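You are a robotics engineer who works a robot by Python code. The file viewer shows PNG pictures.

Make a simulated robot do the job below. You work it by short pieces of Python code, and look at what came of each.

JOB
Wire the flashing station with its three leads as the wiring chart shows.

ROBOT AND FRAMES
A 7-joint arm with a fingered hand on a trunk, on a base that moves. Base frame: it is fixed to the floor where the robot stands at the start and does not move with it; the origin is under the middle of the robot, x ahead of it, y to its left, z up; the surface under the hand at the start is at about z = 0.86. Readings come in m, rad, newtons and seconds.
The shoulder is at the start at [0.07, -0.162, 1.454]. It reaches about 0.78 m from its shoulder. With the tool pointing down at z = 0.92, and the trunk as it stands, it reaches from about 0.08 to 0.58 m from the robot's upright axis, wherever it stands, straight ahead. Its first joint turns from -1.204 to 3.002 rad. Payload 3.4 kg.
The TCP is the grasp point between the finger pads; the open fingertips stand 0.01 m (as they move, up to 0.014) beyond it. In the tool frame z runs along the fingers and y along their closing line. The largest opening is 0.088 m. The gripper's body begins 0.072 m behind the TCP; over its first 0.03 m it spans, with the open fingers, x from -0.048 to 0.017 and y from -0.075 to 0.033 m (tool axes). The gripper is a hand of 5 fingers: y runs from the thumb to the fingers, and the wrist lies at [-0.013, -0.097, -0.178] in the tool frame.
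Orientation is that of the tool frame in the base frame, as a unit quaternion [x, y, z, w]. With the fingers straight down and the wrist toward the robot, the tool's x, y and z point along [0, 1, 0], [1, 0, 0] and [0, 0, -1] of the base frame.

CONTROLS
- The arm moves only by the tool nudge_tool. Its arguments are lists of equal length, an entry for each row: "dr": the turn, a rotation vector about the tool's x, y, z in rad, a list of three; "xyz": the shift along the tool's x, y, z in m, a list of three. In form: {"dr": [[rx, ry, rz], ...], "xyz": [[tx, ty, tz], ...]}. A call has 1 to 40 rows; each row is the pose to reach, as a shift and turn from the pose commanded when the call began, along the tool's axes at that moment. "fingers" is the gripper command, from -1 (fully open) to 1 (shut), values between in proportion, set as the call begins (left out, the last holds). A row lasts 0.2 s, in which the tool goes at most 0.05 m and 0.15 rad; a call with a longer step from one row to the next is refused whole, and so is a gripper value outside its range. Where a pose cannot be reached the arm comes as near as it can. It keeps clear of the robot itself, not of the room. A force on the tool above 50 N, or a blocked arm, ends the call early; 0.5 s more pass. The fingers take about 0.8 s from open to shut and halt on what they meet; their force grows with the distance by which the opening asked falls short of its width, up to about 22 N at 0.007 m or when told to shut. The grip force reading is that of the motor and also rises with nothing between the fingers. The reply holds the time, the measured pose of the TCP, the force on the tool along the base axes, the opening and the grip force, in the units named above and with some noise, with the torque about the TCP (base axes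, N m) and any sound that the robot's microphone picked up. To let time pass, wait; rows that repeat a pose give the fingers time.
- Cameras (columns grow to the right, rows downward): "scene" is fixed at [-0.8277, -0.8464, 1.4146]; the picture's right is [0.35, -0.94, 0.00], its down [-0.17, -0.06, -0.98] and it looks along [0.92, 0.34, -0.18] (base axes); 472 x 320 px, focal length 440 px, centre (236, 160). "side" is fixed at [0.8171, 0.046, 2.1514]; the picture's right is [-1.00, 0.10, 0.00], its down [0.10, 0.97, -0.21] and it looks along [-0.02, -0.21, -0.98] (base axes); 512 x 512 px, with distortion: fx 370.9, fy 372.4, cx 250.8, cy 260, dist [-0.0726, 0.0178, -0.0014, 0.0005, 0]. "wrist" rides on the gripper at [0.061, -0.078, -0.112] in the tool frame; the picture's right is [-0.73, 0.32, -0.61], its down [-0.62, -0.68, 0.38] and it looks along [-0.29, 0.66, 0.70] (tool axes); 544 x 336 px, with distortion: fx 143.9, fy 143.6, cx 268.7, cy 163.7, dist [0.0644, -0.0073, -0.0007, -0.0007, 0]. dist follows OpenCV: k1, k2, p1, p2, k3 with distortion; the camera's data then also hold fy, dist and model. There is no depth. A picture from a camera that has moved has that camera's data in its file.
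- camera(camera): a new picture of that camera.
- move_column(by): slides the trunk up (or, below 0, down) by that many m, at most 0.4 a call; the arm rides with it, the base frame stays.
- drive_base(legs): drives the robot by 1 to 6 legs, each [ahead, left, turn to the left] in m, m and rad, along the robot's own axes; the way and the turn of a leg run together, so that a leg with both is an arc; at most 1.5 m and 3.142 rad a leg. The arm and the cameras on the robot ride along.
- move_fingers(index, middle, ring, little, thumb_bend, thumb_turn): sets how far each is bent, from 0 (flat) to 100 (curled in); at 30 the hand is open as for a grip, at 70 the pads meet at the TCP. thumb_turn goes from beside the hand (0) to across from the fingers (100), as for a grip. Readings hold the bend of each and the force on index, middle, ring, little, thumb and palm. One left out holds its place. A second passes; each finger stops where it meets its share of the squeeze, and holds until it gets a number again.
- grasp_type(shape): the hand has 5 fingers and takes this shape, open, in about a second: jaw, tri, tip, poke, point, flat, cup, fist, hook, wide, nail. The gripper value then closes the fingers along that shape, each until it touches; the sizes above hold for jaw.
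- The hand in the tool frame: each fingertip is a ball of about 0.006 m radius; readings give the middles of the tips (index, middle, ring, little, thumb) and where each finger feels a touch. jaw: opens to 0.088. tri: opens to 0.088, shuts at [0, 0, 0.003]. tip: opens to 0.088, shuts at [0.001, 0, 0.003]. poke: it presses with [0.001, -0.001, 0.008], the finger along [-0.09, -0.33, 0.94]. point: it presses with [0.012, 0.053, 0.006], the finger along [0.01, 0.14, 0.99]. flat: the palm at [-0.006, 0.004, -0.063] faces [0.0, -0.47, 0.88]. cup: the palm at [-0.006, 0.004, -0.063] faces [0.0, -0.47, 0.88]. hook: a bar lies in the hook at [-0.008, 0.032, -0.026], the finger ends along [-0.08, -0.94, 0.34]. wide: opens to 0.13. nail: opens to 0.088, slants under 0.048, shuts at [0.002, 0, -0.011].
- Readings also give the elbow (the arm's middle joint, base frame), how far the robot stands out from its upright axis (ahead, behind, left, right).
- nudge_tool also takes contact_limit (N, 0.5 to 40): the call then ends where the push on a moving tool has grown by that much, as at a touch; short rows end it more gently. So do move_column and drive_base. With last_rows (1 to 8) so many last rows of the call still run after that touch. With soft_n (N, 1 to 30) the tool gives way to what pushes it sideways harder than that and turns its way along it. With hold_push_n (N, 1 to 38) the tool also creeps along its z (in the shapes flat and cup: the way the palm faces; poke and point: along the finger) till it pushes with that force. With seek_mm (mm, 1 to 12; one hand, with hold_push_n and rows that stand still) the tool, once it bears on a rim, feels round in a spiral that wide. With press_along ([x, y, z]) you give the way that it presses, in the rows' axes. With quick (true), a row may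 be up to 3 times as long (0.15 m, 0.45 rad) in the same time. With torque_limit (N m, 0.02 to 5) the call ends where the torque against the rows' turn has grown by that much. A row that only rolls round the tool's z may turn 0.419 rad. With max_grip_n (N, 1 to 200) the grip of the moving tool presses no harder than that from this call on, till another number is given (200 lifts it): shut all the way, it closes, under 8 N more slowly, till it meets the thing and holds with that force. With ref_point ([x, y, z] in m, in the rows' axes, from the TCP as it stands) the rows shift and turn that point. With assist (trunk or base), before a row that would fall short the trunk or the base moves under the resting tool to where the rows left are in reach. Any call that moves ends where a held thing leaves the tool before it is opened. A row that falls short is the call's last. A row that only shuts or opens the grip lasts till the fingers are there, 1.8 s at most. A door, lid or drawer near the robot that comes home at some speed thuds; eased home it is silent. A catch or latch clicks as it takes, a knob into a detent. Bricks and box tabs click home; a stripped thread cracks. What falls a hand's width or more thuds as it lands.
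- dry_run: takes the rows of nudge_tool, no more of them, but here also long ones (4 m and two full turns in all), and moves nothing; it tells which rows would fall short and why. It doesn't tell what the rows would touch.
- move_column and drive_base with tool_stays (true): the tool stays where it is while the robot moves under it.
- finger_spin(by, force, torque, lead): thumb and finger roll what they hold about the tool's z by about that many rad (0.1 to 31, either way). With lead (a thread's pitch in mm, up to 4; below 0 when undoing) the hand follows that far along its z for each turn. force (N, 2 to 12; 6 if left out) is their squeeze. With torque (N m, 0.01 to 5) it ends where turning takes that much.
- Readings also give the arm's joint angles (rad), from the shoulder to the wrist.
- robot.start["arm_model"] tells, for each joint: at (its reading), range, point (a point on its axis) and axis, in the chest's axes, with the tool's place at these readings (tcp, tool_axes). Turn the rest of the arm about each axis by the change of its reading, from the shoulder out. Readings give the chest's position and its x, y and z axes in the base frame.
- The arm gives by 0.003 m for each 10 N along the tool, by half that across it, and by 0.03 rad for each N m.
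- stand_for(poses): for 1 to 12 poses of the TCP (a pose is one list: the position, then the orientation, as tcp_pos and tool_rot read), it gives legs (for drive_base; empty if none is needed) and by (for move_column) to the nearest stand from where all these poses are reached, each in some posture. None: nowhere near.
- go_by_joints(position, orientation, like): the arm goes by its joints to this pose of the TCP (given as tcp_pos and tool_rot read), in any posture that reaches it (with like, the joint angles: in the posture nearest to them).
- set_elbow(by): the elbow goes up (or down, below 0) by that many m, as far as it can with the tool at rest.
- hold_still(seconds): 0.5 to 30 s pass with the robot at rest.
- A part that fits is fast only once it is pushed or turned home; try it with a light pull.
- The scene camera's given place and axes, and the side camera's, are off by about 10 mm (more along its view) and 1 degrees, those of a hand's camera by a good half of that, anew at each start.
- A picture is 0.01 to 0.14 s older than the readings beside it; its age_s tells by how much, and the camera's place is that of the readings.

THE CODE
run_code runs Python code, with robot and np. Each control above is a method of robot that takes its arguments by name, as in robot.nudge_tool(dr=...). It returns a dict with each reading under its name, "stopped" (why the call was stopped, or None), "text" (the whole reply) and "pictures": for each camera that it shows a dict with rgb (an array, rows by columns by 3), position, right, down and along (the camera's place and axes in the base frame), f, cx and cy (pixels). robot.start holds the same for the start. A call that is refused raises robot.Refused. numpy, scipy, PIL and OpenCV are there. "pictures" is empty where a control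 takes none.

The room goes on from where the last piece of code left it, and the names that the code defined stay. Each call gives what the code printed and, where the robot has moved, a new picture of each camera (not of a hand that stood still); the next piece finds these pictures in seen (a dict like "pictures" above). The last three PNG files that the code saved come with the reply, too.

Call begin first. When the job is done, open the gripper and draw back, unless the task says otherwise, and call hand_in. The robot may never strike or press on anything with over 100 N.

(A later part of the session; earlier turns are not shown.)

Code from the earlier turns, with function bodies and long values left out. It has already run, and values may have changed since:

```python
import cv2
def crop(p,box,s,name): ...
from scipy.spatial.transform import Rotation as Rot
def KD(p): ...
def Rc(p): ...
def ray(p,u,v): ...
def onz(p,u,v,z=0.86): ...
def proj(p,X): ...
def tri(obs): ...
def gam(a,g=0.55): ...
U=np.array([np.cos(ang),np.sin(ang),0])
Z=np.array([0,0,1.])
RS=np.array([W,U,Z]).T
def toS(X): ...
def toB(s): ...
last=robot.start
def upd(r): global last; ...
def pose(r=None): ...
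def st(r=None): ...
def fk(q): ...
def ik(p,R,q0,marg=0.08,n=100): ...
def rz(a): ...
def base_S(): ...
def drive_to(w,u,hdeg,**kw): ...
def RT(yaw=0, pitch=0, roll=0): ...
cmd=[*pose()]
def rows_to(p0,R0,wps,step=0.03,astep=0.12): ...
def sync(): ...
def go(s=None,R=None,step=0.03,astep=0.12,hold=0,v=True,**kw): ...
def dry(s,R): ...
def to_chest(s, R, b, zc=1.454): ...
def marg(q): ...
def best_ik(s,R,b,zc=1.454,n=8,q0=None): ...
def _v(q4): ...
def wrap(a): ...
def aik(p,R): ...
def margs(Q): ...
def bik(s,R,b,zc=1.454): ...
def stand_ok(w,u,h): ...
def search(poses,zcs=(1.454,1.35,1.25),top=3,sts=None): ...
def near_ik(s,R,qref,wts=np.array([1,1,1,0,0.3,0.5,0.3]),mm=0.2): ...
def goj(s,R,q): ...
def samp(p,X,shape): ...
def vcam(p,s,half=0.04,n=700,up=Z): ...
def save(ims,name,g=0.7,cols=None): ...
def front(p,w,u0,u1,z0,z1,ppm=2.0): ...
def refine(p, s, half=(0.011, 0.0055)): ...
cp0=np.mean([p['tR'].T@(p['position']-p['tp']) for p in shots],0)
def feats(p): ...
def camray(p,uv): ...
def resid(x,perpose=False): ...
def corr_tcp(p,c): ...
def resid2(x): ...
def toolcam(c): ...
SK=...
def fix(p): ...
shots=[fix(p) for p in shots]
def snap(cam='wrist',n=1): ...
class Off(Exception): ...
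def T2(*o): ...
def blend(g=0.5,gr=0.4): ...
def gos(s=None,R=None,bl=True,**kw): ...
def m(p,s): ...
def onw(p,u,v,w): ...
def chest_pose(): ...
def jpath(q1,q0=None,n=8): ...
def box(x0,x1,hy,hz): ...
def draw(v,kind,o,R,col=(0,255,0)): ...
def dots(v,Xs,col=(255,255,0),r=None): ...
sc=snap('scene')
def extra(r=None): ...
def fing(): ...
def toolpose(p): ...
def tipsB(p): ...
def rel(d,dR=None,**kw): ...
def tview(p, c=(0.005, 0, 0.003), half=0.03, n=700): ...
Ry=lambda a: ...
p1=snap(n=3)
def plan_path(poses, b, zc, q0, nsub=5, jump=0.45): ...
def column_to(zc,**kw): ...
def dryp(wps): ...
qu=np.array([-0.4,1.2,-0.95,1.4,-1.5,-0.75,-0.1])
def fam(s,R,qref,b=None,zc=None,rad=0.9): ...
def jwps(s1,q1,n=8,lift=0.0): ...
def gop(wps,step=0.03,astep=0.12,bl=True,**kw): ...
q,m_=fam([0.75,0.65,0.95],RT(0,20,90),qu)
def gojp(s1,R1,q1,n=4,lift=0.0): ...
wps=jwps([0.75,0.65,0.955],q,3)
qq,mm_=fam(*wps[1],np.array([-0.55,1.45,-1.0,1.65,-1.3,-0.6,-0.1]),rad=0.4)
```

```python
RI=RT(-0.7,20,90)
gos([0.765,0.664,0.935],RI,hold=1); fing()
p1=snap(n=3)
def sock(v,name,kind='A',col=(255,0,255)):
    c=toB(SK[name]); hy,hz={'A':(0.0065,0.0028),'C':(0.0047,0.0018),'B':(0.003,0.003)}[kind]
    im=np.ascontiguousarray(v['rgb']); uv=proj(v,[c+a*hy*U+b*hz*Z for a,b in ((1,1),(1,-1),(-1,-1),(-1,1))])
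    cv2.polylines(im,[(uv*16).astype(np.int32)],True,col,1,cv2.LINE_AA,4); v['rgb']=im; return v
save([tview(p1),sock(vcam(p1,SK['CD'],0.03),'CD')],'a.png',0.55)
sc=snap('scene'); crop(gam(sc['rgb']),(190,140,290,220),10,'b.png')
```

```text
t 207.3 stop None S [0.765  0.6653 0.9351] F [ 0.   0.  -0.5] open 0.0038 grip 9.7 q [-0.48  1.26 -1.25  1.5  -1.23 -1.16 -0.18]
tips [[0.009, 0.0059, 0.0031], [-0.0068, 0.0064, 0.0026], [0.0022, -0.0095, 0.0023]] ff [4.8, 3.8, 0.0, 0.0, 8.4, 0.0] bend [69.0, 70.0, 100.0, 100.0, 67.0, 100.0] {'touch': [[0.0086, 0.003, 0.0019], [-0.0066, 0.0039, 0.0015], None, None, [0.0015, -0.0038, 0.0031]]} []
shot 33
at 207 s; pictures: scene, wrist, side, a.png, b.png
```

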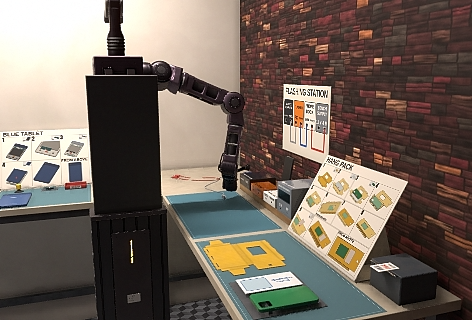

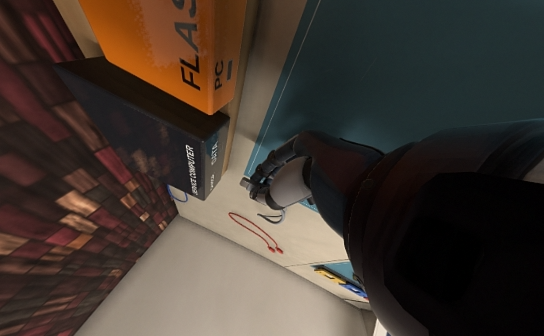

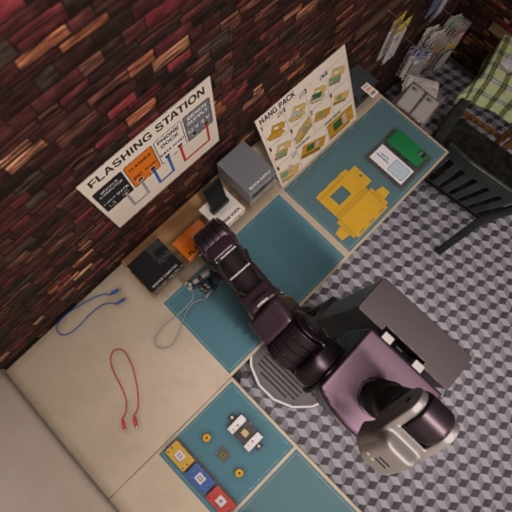

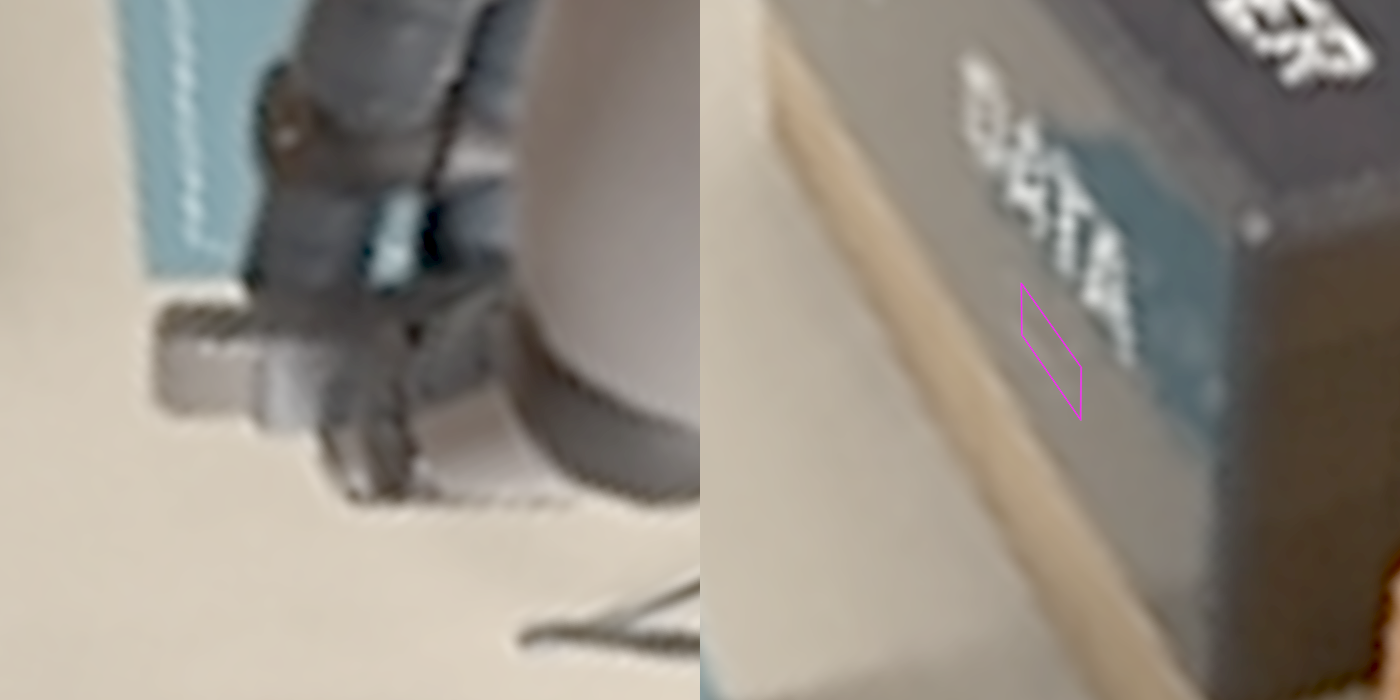

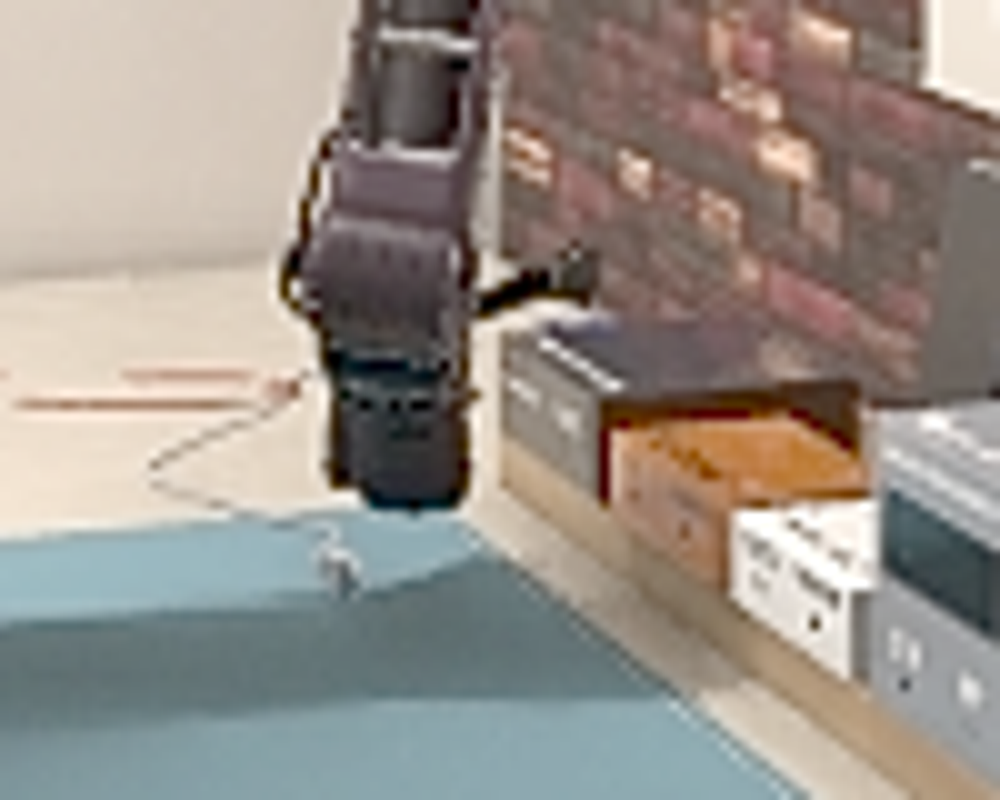

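```python
def inhand(a,b,c,yaw=0,pit=0,roll=0,p0=20):
    R=Ry(-p0)@Rot.from_euler('ZYX',[yaw,pit,roll],degrees=True).as_matrix(); return Ry(-p0)@np.array([a,b,c])/1000,R
ims=[draw(tview(p1,(0.012,0,0.008),0.018,600),'A',*inhand(*x)) for x in [(13,-1.2,3.5,-3.5,0),(13,-0.5,4.2,0,0)]]
ims+=[sock(vcam(p1,SK['PC'],0.02,600),'PC'),tview(p1,(0.012,0,0.008),0.018,600)]
save(ims,'a.png',0.55,cols=2)
save([front(p,0.829,0.74,0.56,0.885,0.945,5) for p in (shots[7],shots[8],shots[26],p1)],'b.png',0.55,cols=1)
```

```text
at 207 s; pictures: a.png, b.png
```

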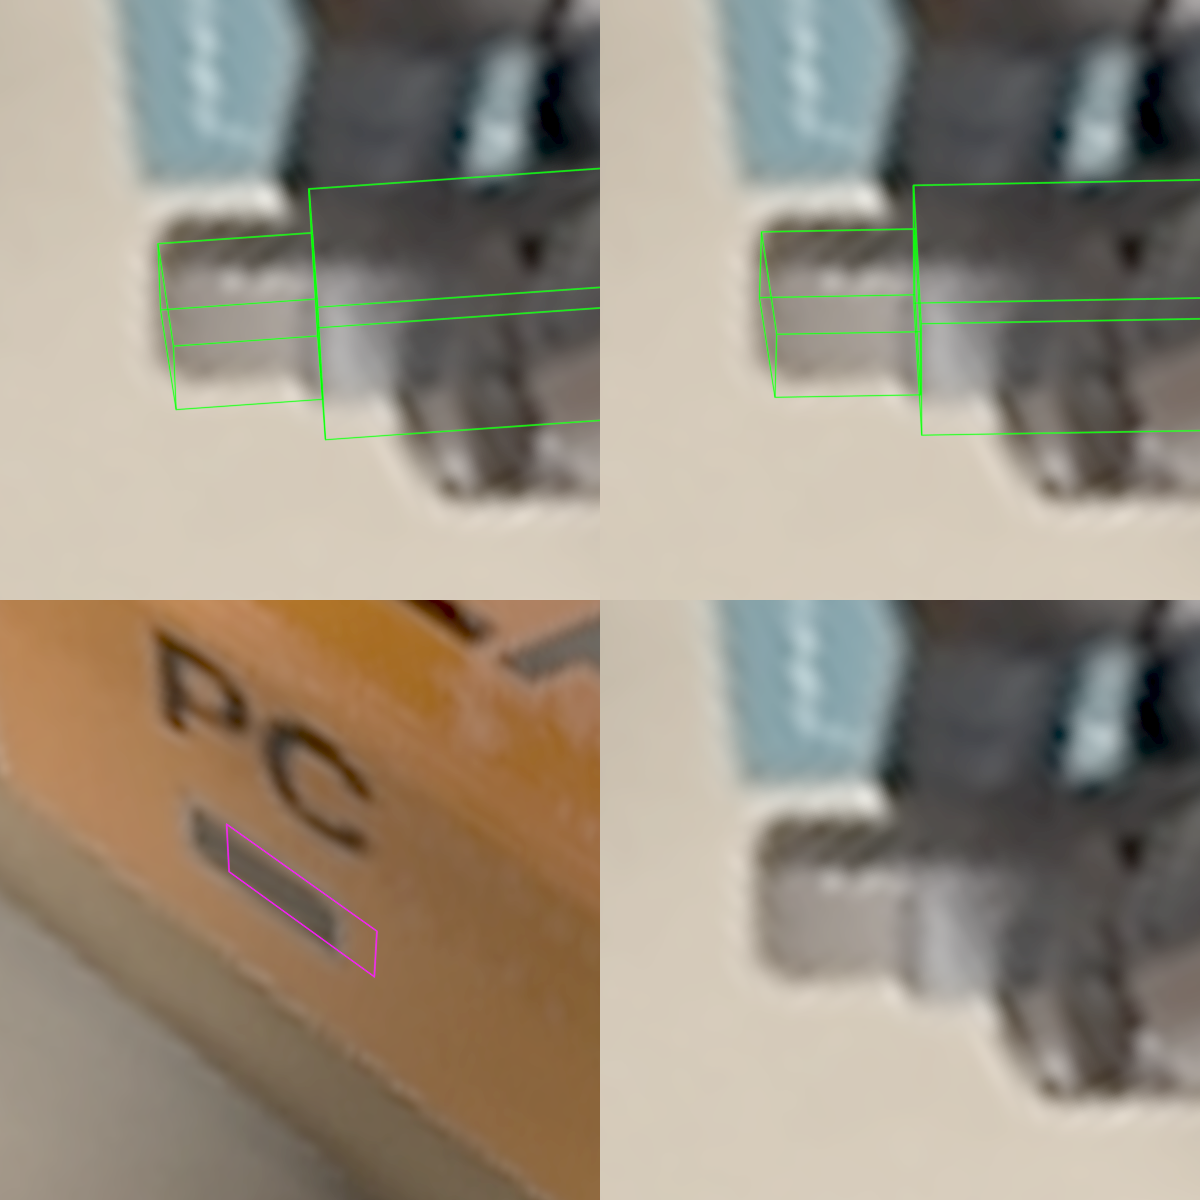

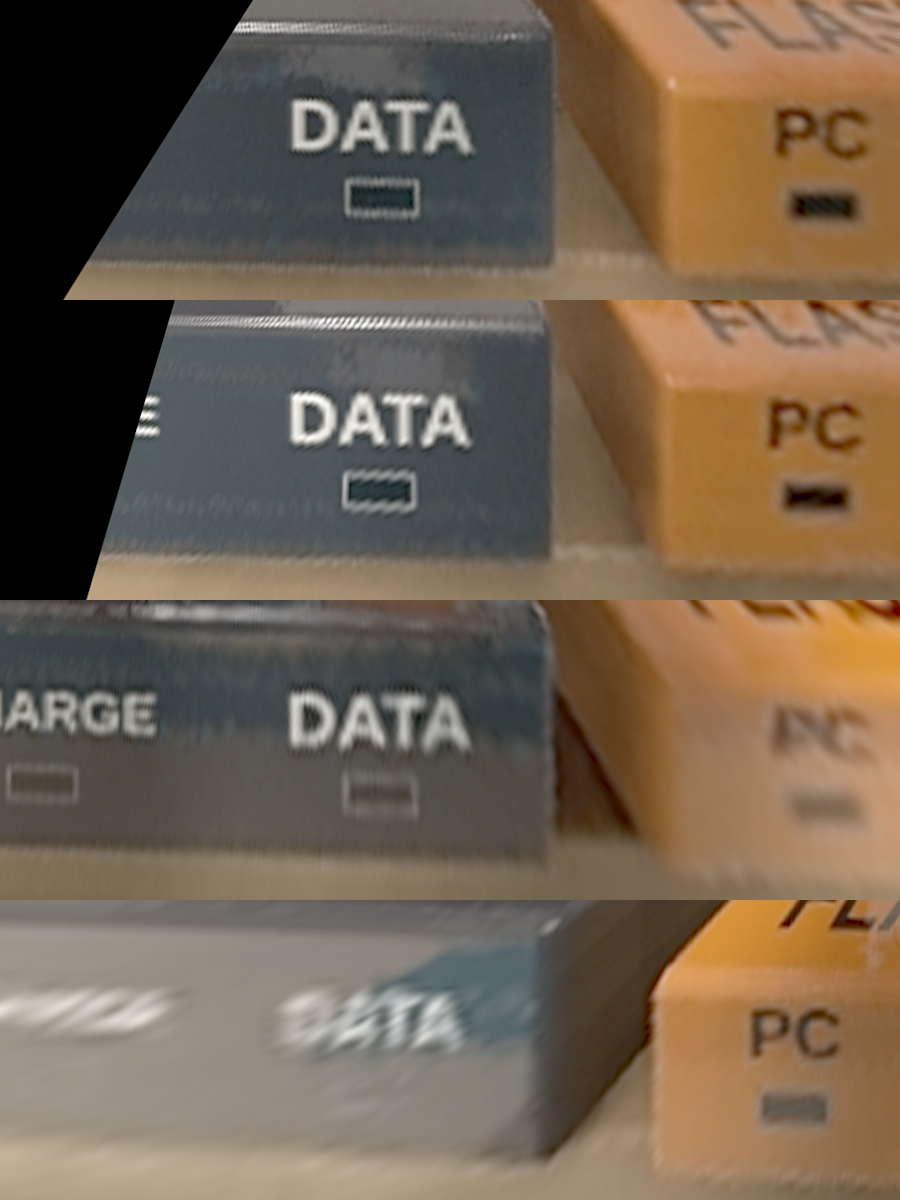

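```python
new=[33]
for s in ([0.74,0.72,0.935],[0.76,0.77,0.93],[0.73,0.66,0.935],[0.77,0.72,0.925]):
    try:
        gos(s,RI,hold=1); snap(n=2); new.append(len(shots)-1)
    except Off as e: print(str(e)[:150])
save([front(shots[i],0.829,0.76,0.48,0.885,0.935,4) for i in new],'b.png',0.55,cols=1); fing()
```

```text
t 208.5 stop None S [0.7394 0.7204 0.9352] F [ 0.1 -0.5  0.5] open 0.0035 grip 9.6 q [-0.39  1.27 -1.19  1.62 -1.12 -1.07 -0.35]
shot 34
t 209.6 stop None S [0.7612 0.7702 0.9305] F [ 0.4 -0.1  1.3] open 0.0027 grip 10.4 q [-0.28  1.27 -1.14  1.54 -1.09 -0.91 -0.36]
shot 35
t 211.3 stop None S [0.7308 0.6595 0.9349] F [ 0.6  0.1 -0.6] open 0.003 grip 9.8 q [-0.51  1.23 -1.23  1.59 -1.21 -1.2  -0.29]
shot 36
t 212.3 stop None S [0.7705 0.7184 0.9254] F [ 0.1 -0.8 -0.6] open 0.003 grip 10.2 q [-0.39  1.26 -1.17  1.48 -1.19 -1.   -0.24]
shot 37
tips [[0.0085, 0.0072, 0.0042], [-0.0067, 0.0066, 0.002], [0.0016, -0.0085, 0.0015]] ff [4.5, 4.0, 0.0, 0.0, 8.3, 0.0] bend [68.0, 70.0, 100.0, 100.0, 67.0, 100.0] {'touch': [[0.0084, 0.004, 0.0024], [-0.007, 0.0039, 0.0027], None, None, [0.0012, -0.0034, 0.0019]]} []
at 212 s; pictures: scene, wrist, side, b.png
```

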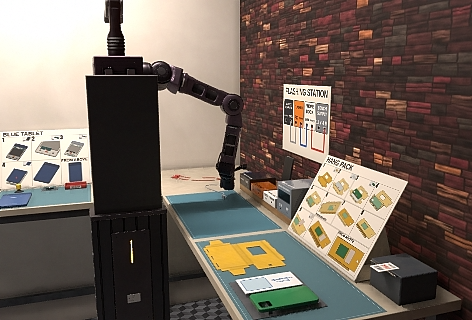

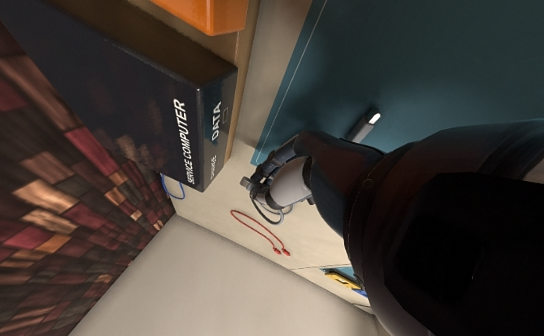

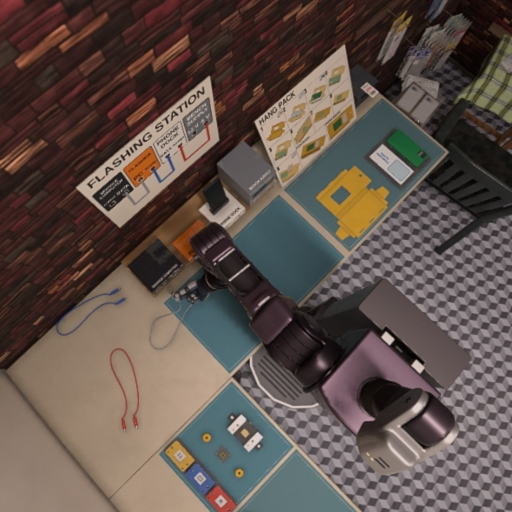

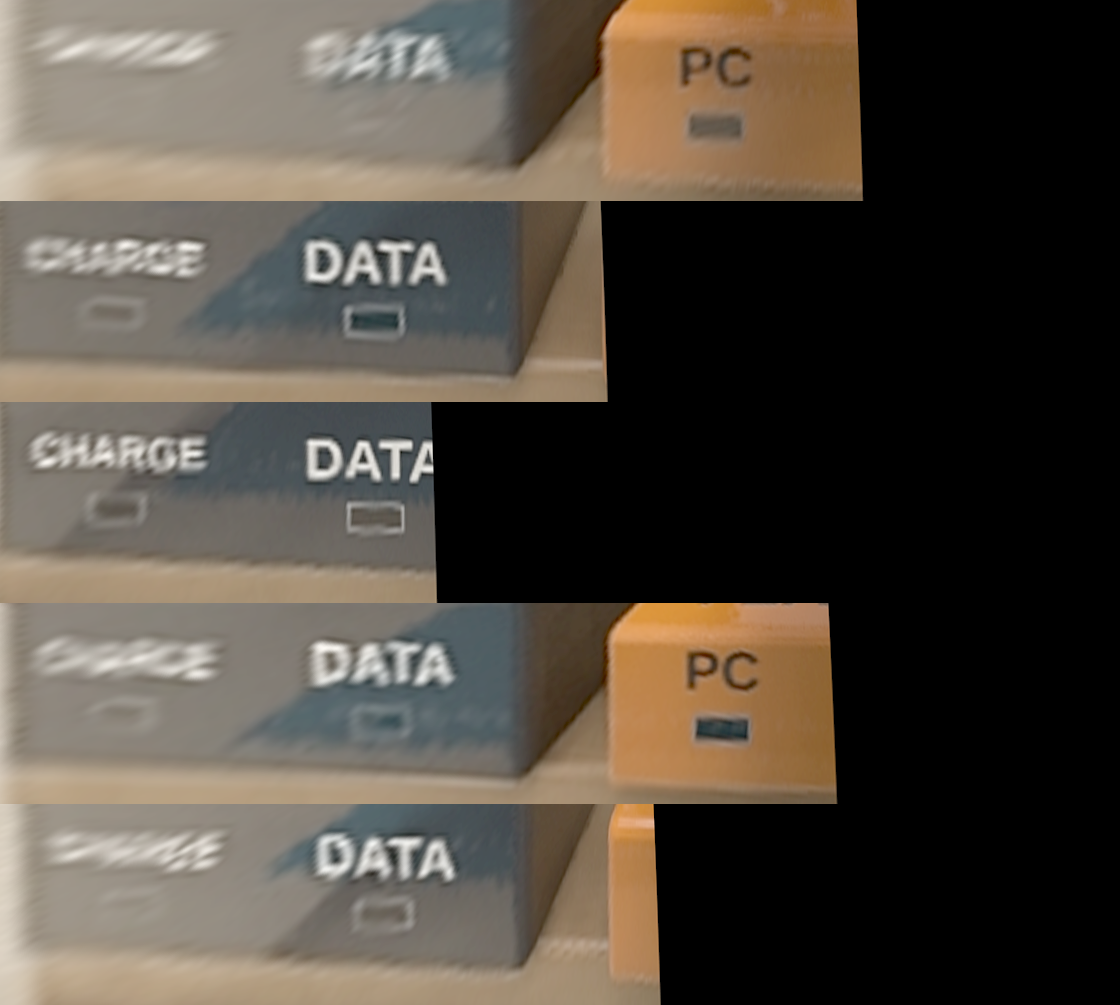

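```python
SK['CD']=[0.829,0.6654,0.906]
IH=inhand(13,0.3,3.0,0,0)
def tcp_for(name,gap,IH,R,L=0.009,du=0,dz=0):
    tip=IH[0]+IH[1]@[L,0,0]; n=rz(np.radians(-0.7))@[1,0,0]
    return np.array(SK[name])-gap*n+[0,du,dz]-toS(R@tip)
s=tcp_for('CD',0.008,IH,RI); print(s)
gos(s+[0,0,0.02],RI); gos(s,RI,contact_limit=3,hold=1); fing()
p1=snap(n=3)
def both(p,name,IH,kind='A',half=0.018):
    o,R=toolpose(p); c=toS(o+R@(IH[0]+IH[1]@[0.006,0,0]))
    v=vcam(p,c,half,600); v2=draw(vcam(p,c,half,600),kind,o+R@IH[0],R@IH[1]); sock(v2,name,kind); return [v,v2]
save(both(p1,'CD',IH),'a.png',0.55)
sc=snap('scene'); crop(gam(sc['rgb']),(190,140,290,220),10,'b.png')
```

```text
[0.799  0.6628 0.9063]
t 213.3 stop None S [0.7989 0.663  0.9246] F [-1.1  0.1  0.6] open 0.003 grip 9.7 q [-0.49  1.23 -1.22  1.33 -1.31 -1.09 -0.03]
t 214.5 stop None S [0.7986 0.6639 0.9074] F [-0.5  0.5  0.5] open 0.003 grip 10.3 q [-0.46  1.17 -1.22  1.24 -1.34 -1.05 -0.  ]
tips [[0.0075, 0.0059, 0.004], [-0.0067, 0.0066, 0.002], [0.0016, -0.0085, 0.0015]] ff [4.5, 3.9, 0.0, 0.0, 8.1, 0.0] bend [68.0, 70.0, 100.0, 100.0, 67.0, 100.0] {'touch': [[0.0079, 0.0041, 0.003], [-0.0075, 0.0043, 0.0034], None, None, [0.0012, -0.0042, 0.0022]]} []
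shot 38
at 215 s; pictures: scene, wrist, side, a.png, b.png
```

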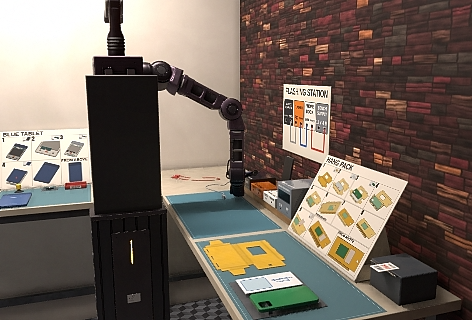

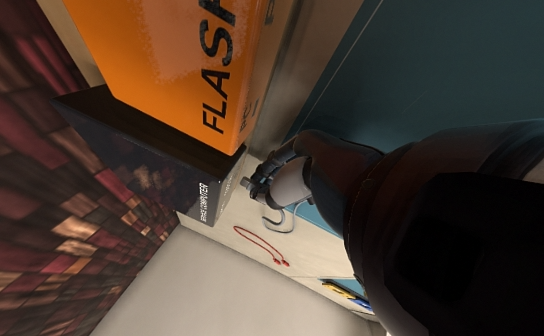

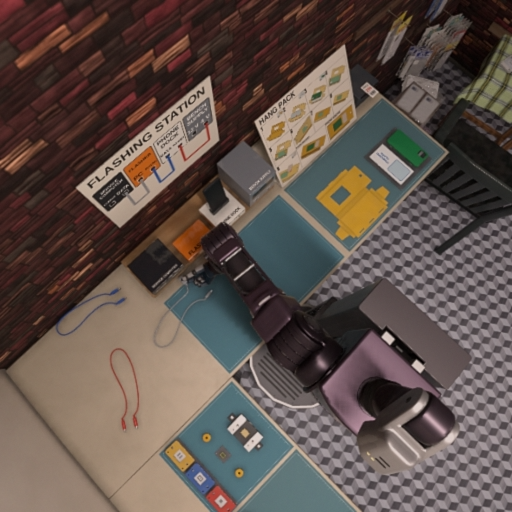

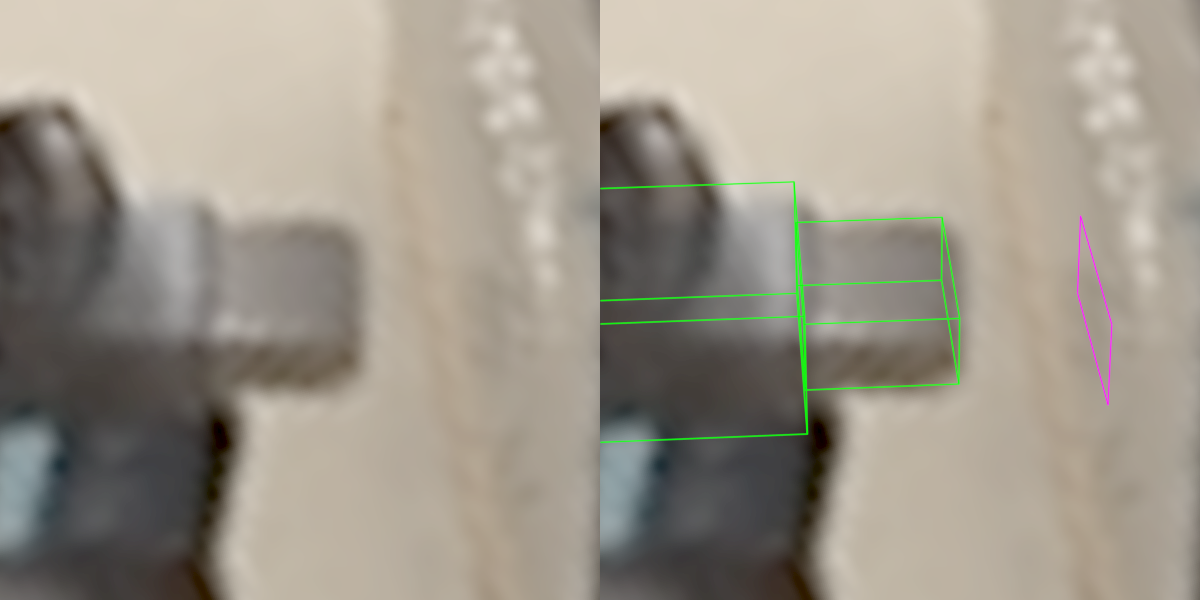

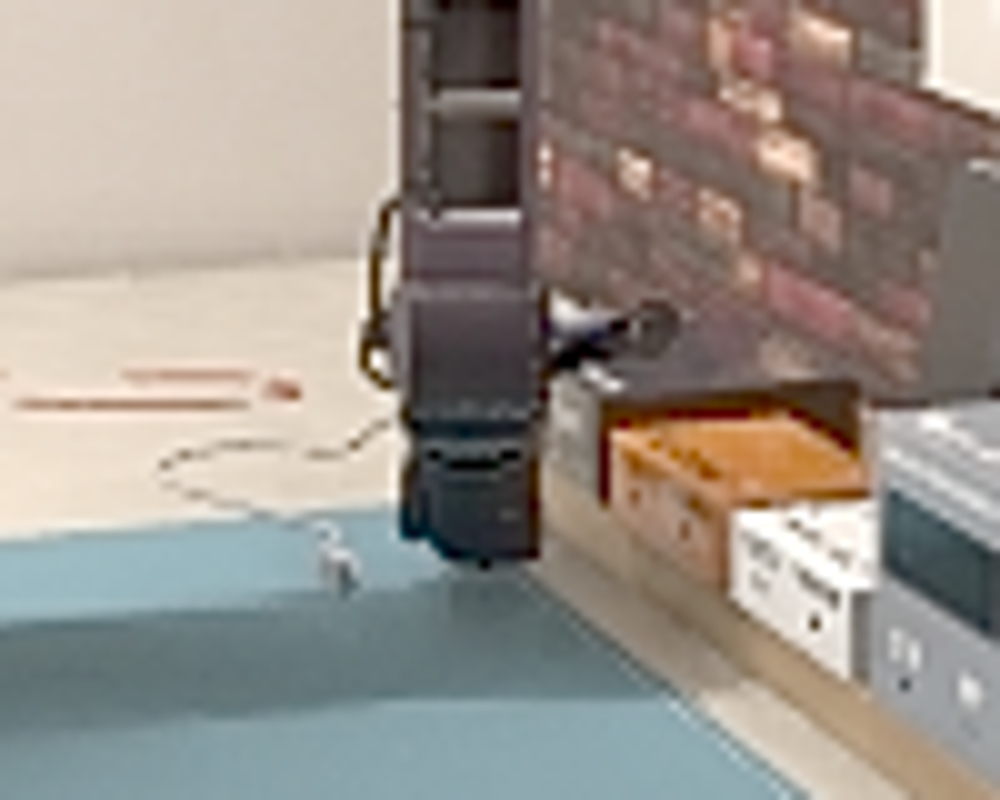

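```python
NW=rz(np.radians(-0.7))@np.array([1.,0,0])
def meanF(t=1.0):
    r=upd(robot.hold_still(seconds=t)); return toS(r['contact_force']).round(2),toS(r['ft_torque']).round(3)
def push(d,lim=3,step=0.001,**kw):
    # along the socket axis; keeps the lateral part of the tracked pose
    s0=toS(cmd[0]);R0=cmd[1].copy(); n=int(np.ceil(abs(d)/step))
    xyz=[[float(a) for a in R0.T@toB(NW*d*(i+1)/n)] for i in range(n)]
    r=upd(robot.nudge_tool(dr=[[0,0,0]]*n,xyz=xyz,contact_limit=lim,**kw))
    if r['stopped']: cmd[0]=toB(s0+NW*((toS(r['tcp_pos'])-s0)@NW))
    else: cmd[0]=toB(s0+NW*d)
    print('push ->',toS(r['tcp_pos']),'F',toS(r['contact_force']).round(1),(r['stopped'] or '')[:22],[e for e in extra() if not e.startswith('stopped in')]); return r
print(meanF())
push(0.013,3); print(meanF()); fing()
p1=snap(n=3); save(both(p1,'CD',IH),'a.png',0.55)
```

```text
(array([-0.81,  0.28, -0.4 ]), array([-0.008,  0.006,  0.01 ]))
push -> [0.8069 0.661  0.907 ] F [-1.4  0.8 -1.7] stopped in row 12: the []
(array([-0.97, -0.23, -1.1 ]), array([-0.009,  0.02 ,  0.   ]))
tips [[0.0074, 0.0074, 0.0035], [-0.0081, 0.0049, 0.0036], [0.0004, -0.0076, 0.0018]] ff [5.5, 3.4, 0.0, 0.1, 7.8, 0.1] bend [68.0, 70.0, 100.0, 100.0, 68.0, 100.0] {'touch': [[0.0081, 0.0035, 0.0038], [-0.0079, 0.0034, 0.0027], None, None, [0.0003, -0.0043, 0.0023]]} []
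shot 39
at 219 s; pictures: scene, wrist, side, a.png
```

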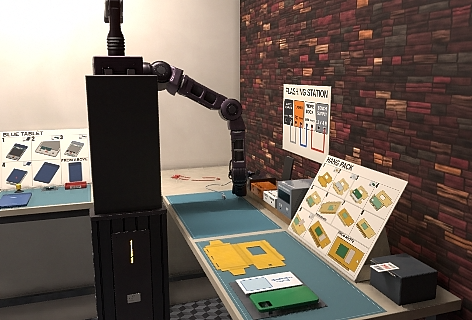

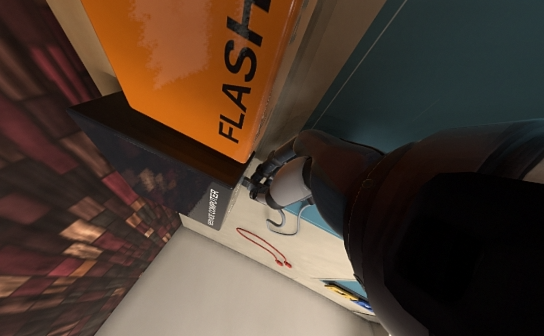

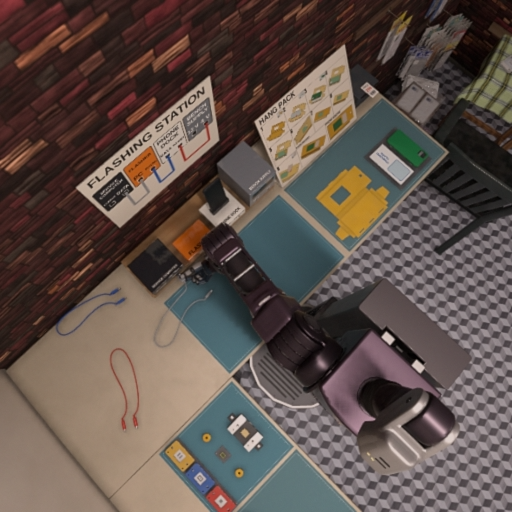

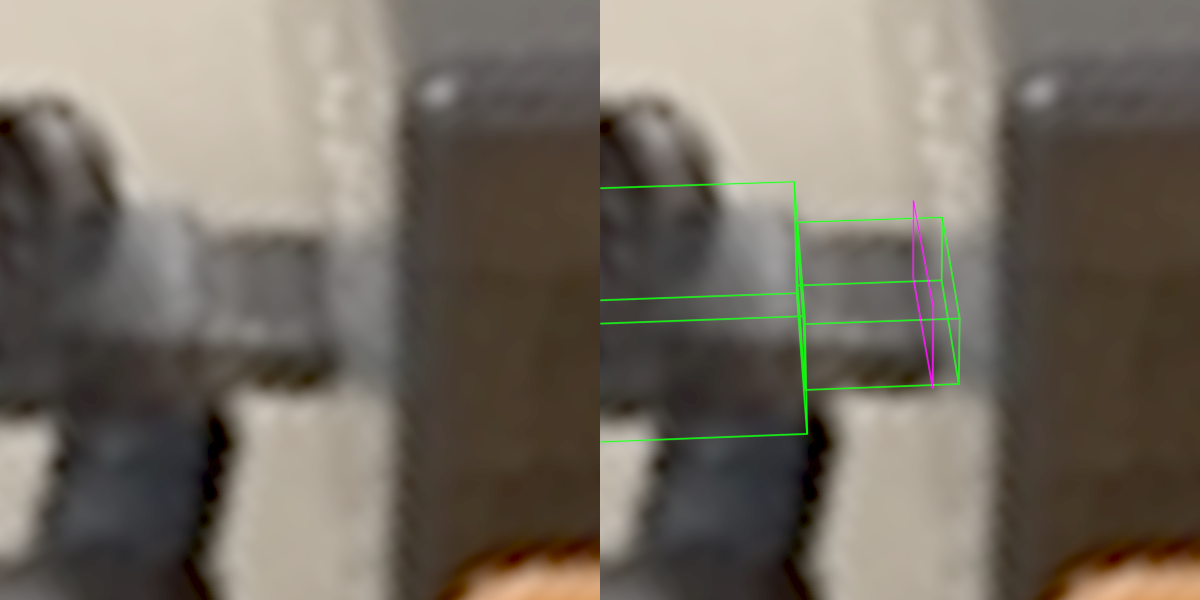

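```python
def side(du=0,dz=0):
    r=upd(robot.nudge_tool(dr=[[0,0,0]],xyz=[[float(a) for a in cmd[1].T@toB([0,du,dz])]])); cmd[0]=cmd[0]+toB([0,du,dz]); return r
side(0,-0.0007); print(meanF())
push(0.004,4); print(meanF()); fing()
p1=snap(n=3); save(both(p1,'CD',IH),'a.png',0.55)
```

```text
(array([-1.92,  0.03, -0.1 ]), array([-0.003,  0.028,  0.01 ]))
push -> [0.8098 0.6622 0.9053] F [-4.9  1.2 -2.1]  []
(array([-5.37,  1.21, -1.1 ]), array([ 0.017, -0.027,  0.03 ]))
tips [[0.0083, 0.0062, 0.0035], [-0.0085, 0.006, 0.0029], [0.0004, -0.0096, 0.0016]] ff [5.1, 4.1, 0.0, 0.0, 8.2, 0.0] bend [69.0, 70.0, 100.0, 100.0, 68.0, 100.0] {'touch': [[0.0082, 0.0033, 0.0042], [-0.0094, 0.0042, 0.0025], None, None, [-0.0005, -0.0038, 0.0024]]} []
shot 40
at 223 s; pictures: scene, wrist, side, a.png
```

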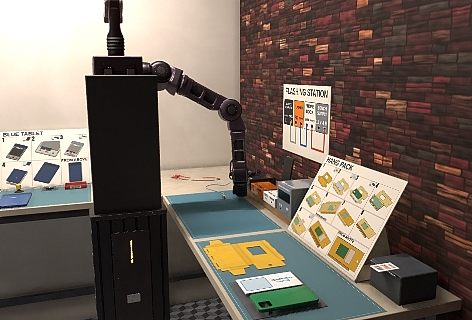

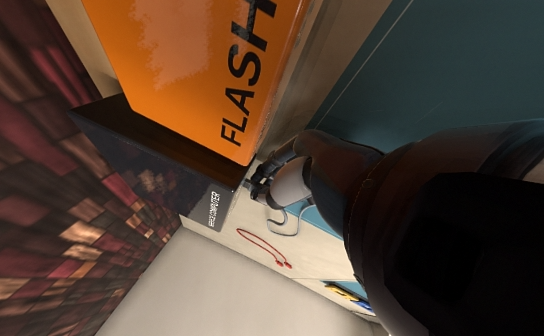

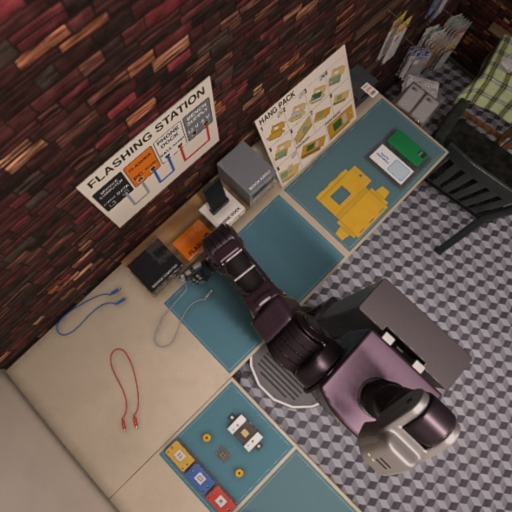

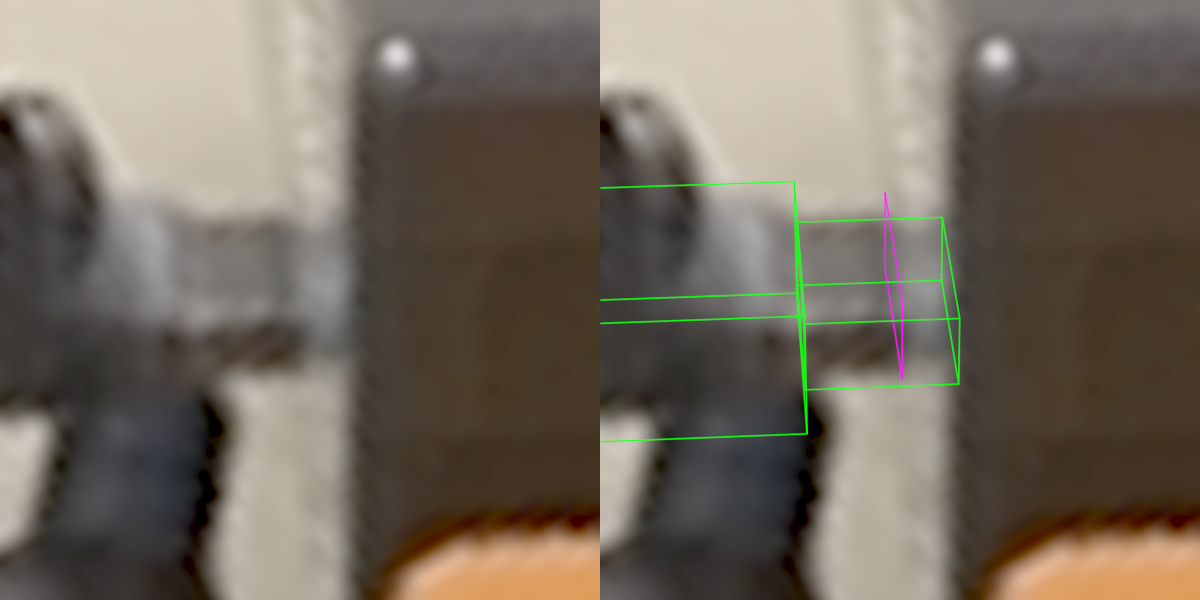

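```python
push(-0.007,20); 
def turn_about(pt_tool,rvS_deg):
    c=cmd[0]+cmd[1]@pt_tool; dR=Rot.from_rotvec(toB(np.radians(rvS_deg))).as_matrix(); R=dR@cmd[1]
    return go(toS(c-R@pt_tool),R,astep=0.03)
tipT=IH[0]+IH[1]@[0.009,0,0]
turn_about(tipT,[-5,0,0]); fing()
p1=snap(n=3); IH=inhand(13,0.3,3.0,0,0,5)
o,R=toolpose(p1); print((RS.T@R@IH[1]).round(3),toS(o+R@tipT),toS(cmd[0]+cmd[1]@tipT))
save(both(p1,'CD',IH),'a.png',0.55)
```

```text
push -> [0.8068 0.6634 0.907 ] F [ 0.1 -0.8 -1.1]  []
t 226.0 stop None S [0.8068 0.6636 0.9075] F [-0.4  0.  -0.4] open 0.0021 grip 9.4 q [-0.46  1.22 -1.22  1.29 -1.3  -0.97 -0.04]
tips [[0.0085, 0.0072, 0.0041], [-0.0085, 0.006, 0.0029], [0.0012, -0.0091, 0.0024]] ff [5.5, 3.6, 0.0, 0.0, 8.6, 0.1] bend [67.0, 70.0, 100.0, 100.0, 68.0, 100.0] {'touch': [[0.0088, 0.0031, 0.0036], [-0.0073, 0.0033, 0.003], None, None, [0.0011, -0.005, 0.0018]]} []
shot 41
[[ 1.     0.001  0.014]
 [-0.014  0.001  1.   ]
 [ 0.001 -1.     0.001]] [0.8289 0.6639 0.9079] [0.826  0.666  0.9058]
at 226 s; pictures: scene, wrist, side, a.png
```

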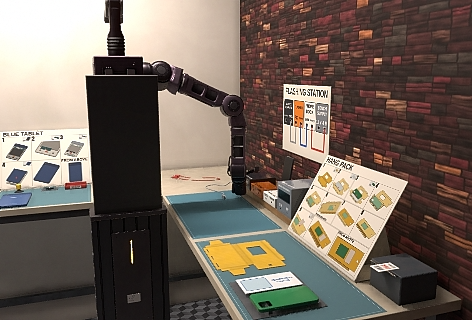

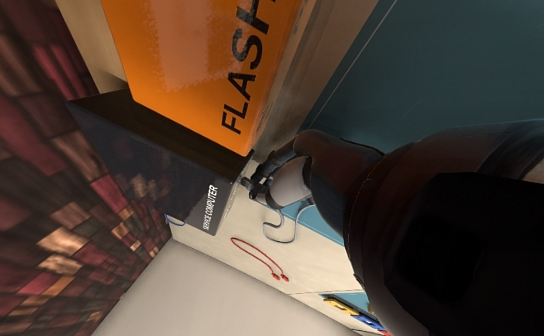

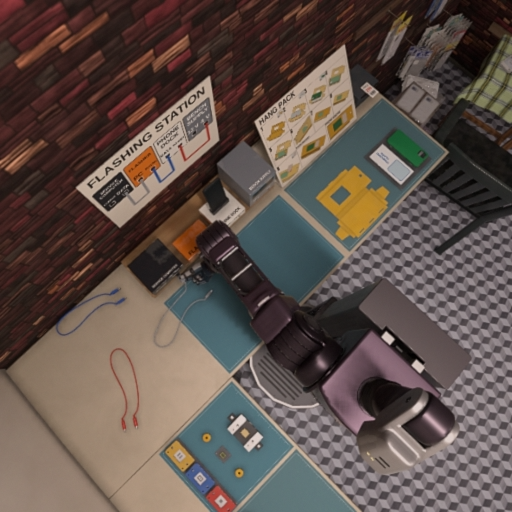

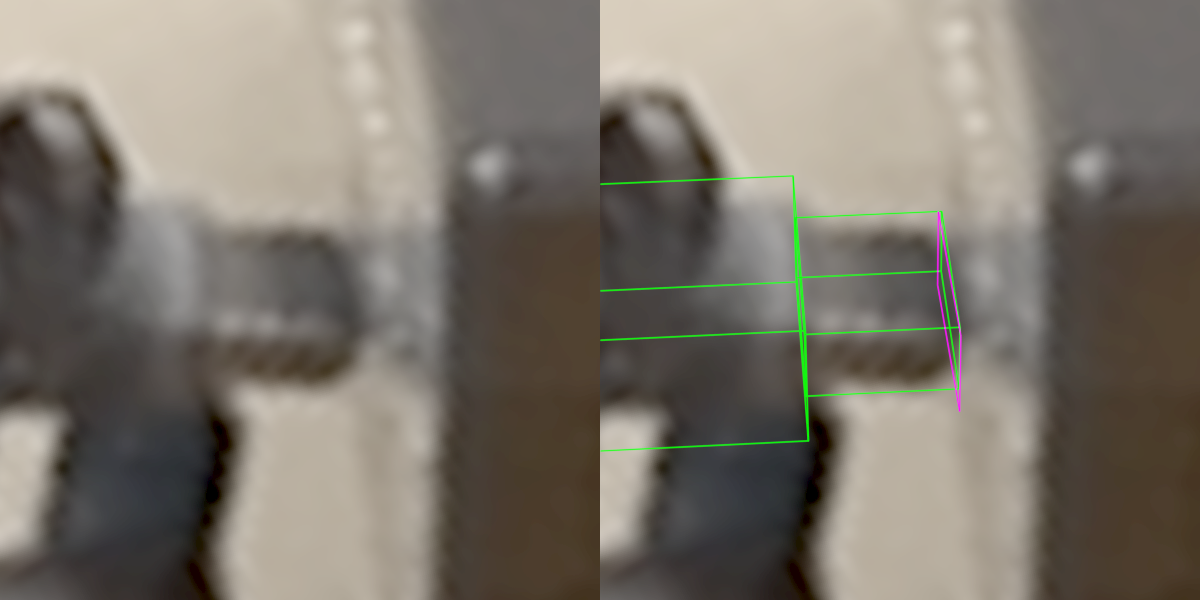

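```python
def seek(F=9,mm=3,n=5,**kw):
    d=cmd[1].T@toB(NW)
    r=upd(robot.nudge_tool(dr=[[0,0,0]]*n,xyz=[[0,0,0]]*n,hold_push_n=F,seek_mm=mm,press_along=[float(a) for a in d],**kw)); sync(); st(); print(extra()); return r
seek(9,3,fingers=1,max_grip_n=13); print(meanF()); fing()
p1=snap(n=3); save(both(p1,'CD',IH),'a.png',0.55)
```

```text
t 243.9 stop None S [0.8145 0.6598 0.9062] F [-7.8  1.  -0.5] open 0.0028 grip 12.8 q [-0.46  1.21 -1.22  1.21 -1.38 -0.96  0.05]
[]
(array([-8.91,  1.16,  0.  ]), array([0.001, 0.064, 0.04 ]))
tips [[0.0072, 0.0067, 0.0033], [-0.0081, 0.0052, 0.003], [0.0001, -0.0087, 0.0019]] ff [10.9, 4.3, 0.1, 0.0, 11.5, 0.0] bend [69.0, 70.0, 100.0, 100.0, 67.0, 100.0] {'touch': [[0.0089, 0.0041, 0.0053], [-0.0077, 0.002, 0.0025], None, None, [-0.0008, -0.0051, 0.0026]]} []
shot 42
at 245 s; pictures: scene, wrist, side, a.png
```

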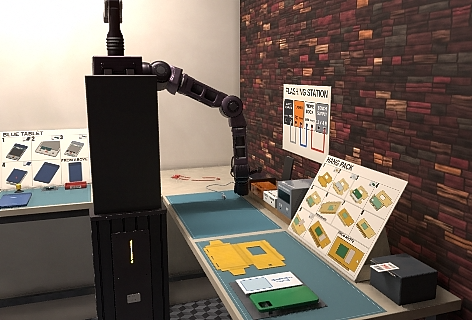

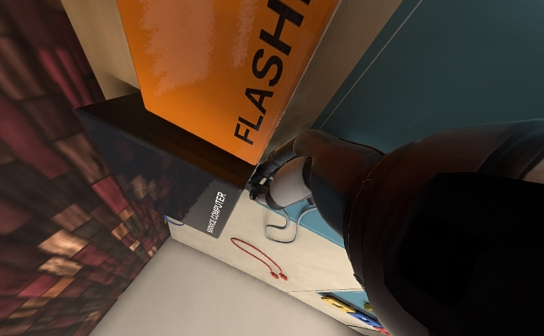

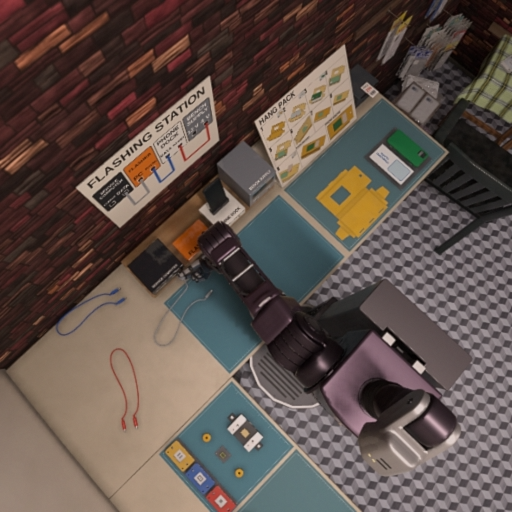

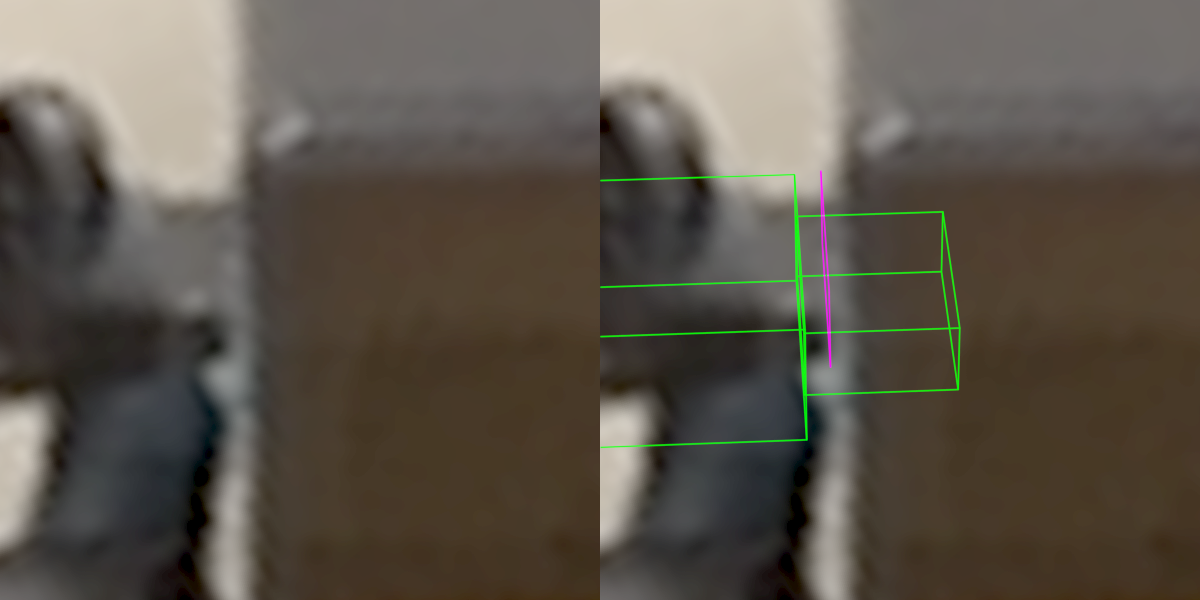

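```python
def seek(F=9,mm=3,n=5,**kw):
    d=cmd[1].T@toB(NW)
    r=upd(robot.nudge_tool(dr=[[0,0,0]]*n,xyz=[[0,0,0]]*n,hold_push_n=F,seek_mm=mm,press_along=[float(a) for a in d],**kw)); sync(); st(); print(r['text'].split('\n')[20:]); return r
print(last['text'])
for k in range(3):
    push(-0.0015,30); F,T=meanF(); print(F,T)
    if F[0]>-1.5: break
fing()
p1=snap(n=3); save(both(p1,'CD',IH),'a.png',0.55)
```

```text
time_s: 244.9
tcp_pos: [1.028, -0.2052, 0.9062]
tool_rot: [0.607, -0.415, 0.394, -0.551]
contact_force: [-4.8, 7.6, 0.0]
mean force: [-5.03, 6.77, -0.54]
ft_torque: [0.05, 0.04, 0.04]
opening: 0.0028
grip_force: 13.4
shape: tri
bend: [69.0, 70.0, 100.0, 100.0, 67.0, 100.0]
finger forces: [10.9, 4.3, 0.1, 0.0, 11.5, 0.0]
fingertips: [[0.0072, 0.0067, 0.0033], [-0.0081, 0.0052, 0.003], [-0.0205, -0.0038, -0.0543], [-0.0313, -0.004, -0.0597], [0.0001, -0.0087, 0.0019]]
touch: [[0.0089, 0.0041, 0.0053], [-0.0077, 0.002, 0.0025], -, -, [-0.0008, -0.0051, 0.0026]]
joint angles: [-0.461, 1.208, -1.216, 1.211, -1.377, -0.962, 0.045]
elbow: [0.872, -0.1991, 1.2751]
trunk travel left (down, up): [-0.887, 0.053]
robot x, y, heading: [0.5733, 0.1262, 0.696]
stands out: [0.261, 0.261, 0.261, 0.575]
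chest position: [0.5736, 0.123, 1.3999]
chest axes: [[0.7666, 0.6421, 0.0007], [-0.6421, 0.7666, 0.0009], [0.0001, -0.0011, 1.0]]
push -> [0.8144 0.66   0.906 ] F [-6.5 -1.  -0.8]  []
[-6.03 -0.06 -1.  ] [-0.028  0.075  0.05 ]
push -> [0.8142 0.6601 0.9059] F [-4.5  0.1  0. ]  []
[-3.55  0.74 -0.8 ] [-0.04   0.046  0.03 ]
push -> [0.814  0.6606 0.9065] F [-2.8  0.2 -2.7]  []
[-2.33 -0.15 -2.1 ] [-0.001  0.014  0.02 ]
tips [[0.0076, 0.0069, 0.0046], [-0.008, 0.0063, 0.0031], [0.0, -0.009, 0.0016]] ff [8.7, 5.2, 0.0, 0.1, 11.5, 0.0] bend [68.0, 70.0, 100.0, 100.0, 67.0, 100.0] {'touch': [[0.008, 0.0029, 0.0041], [-0.0072, 0.0026, 0.0025], None, None, [-0.0004, -0.0052, 0.0019]]} []
shot 43
at 250 s; pictures: scene, wrist, side, a.png
```

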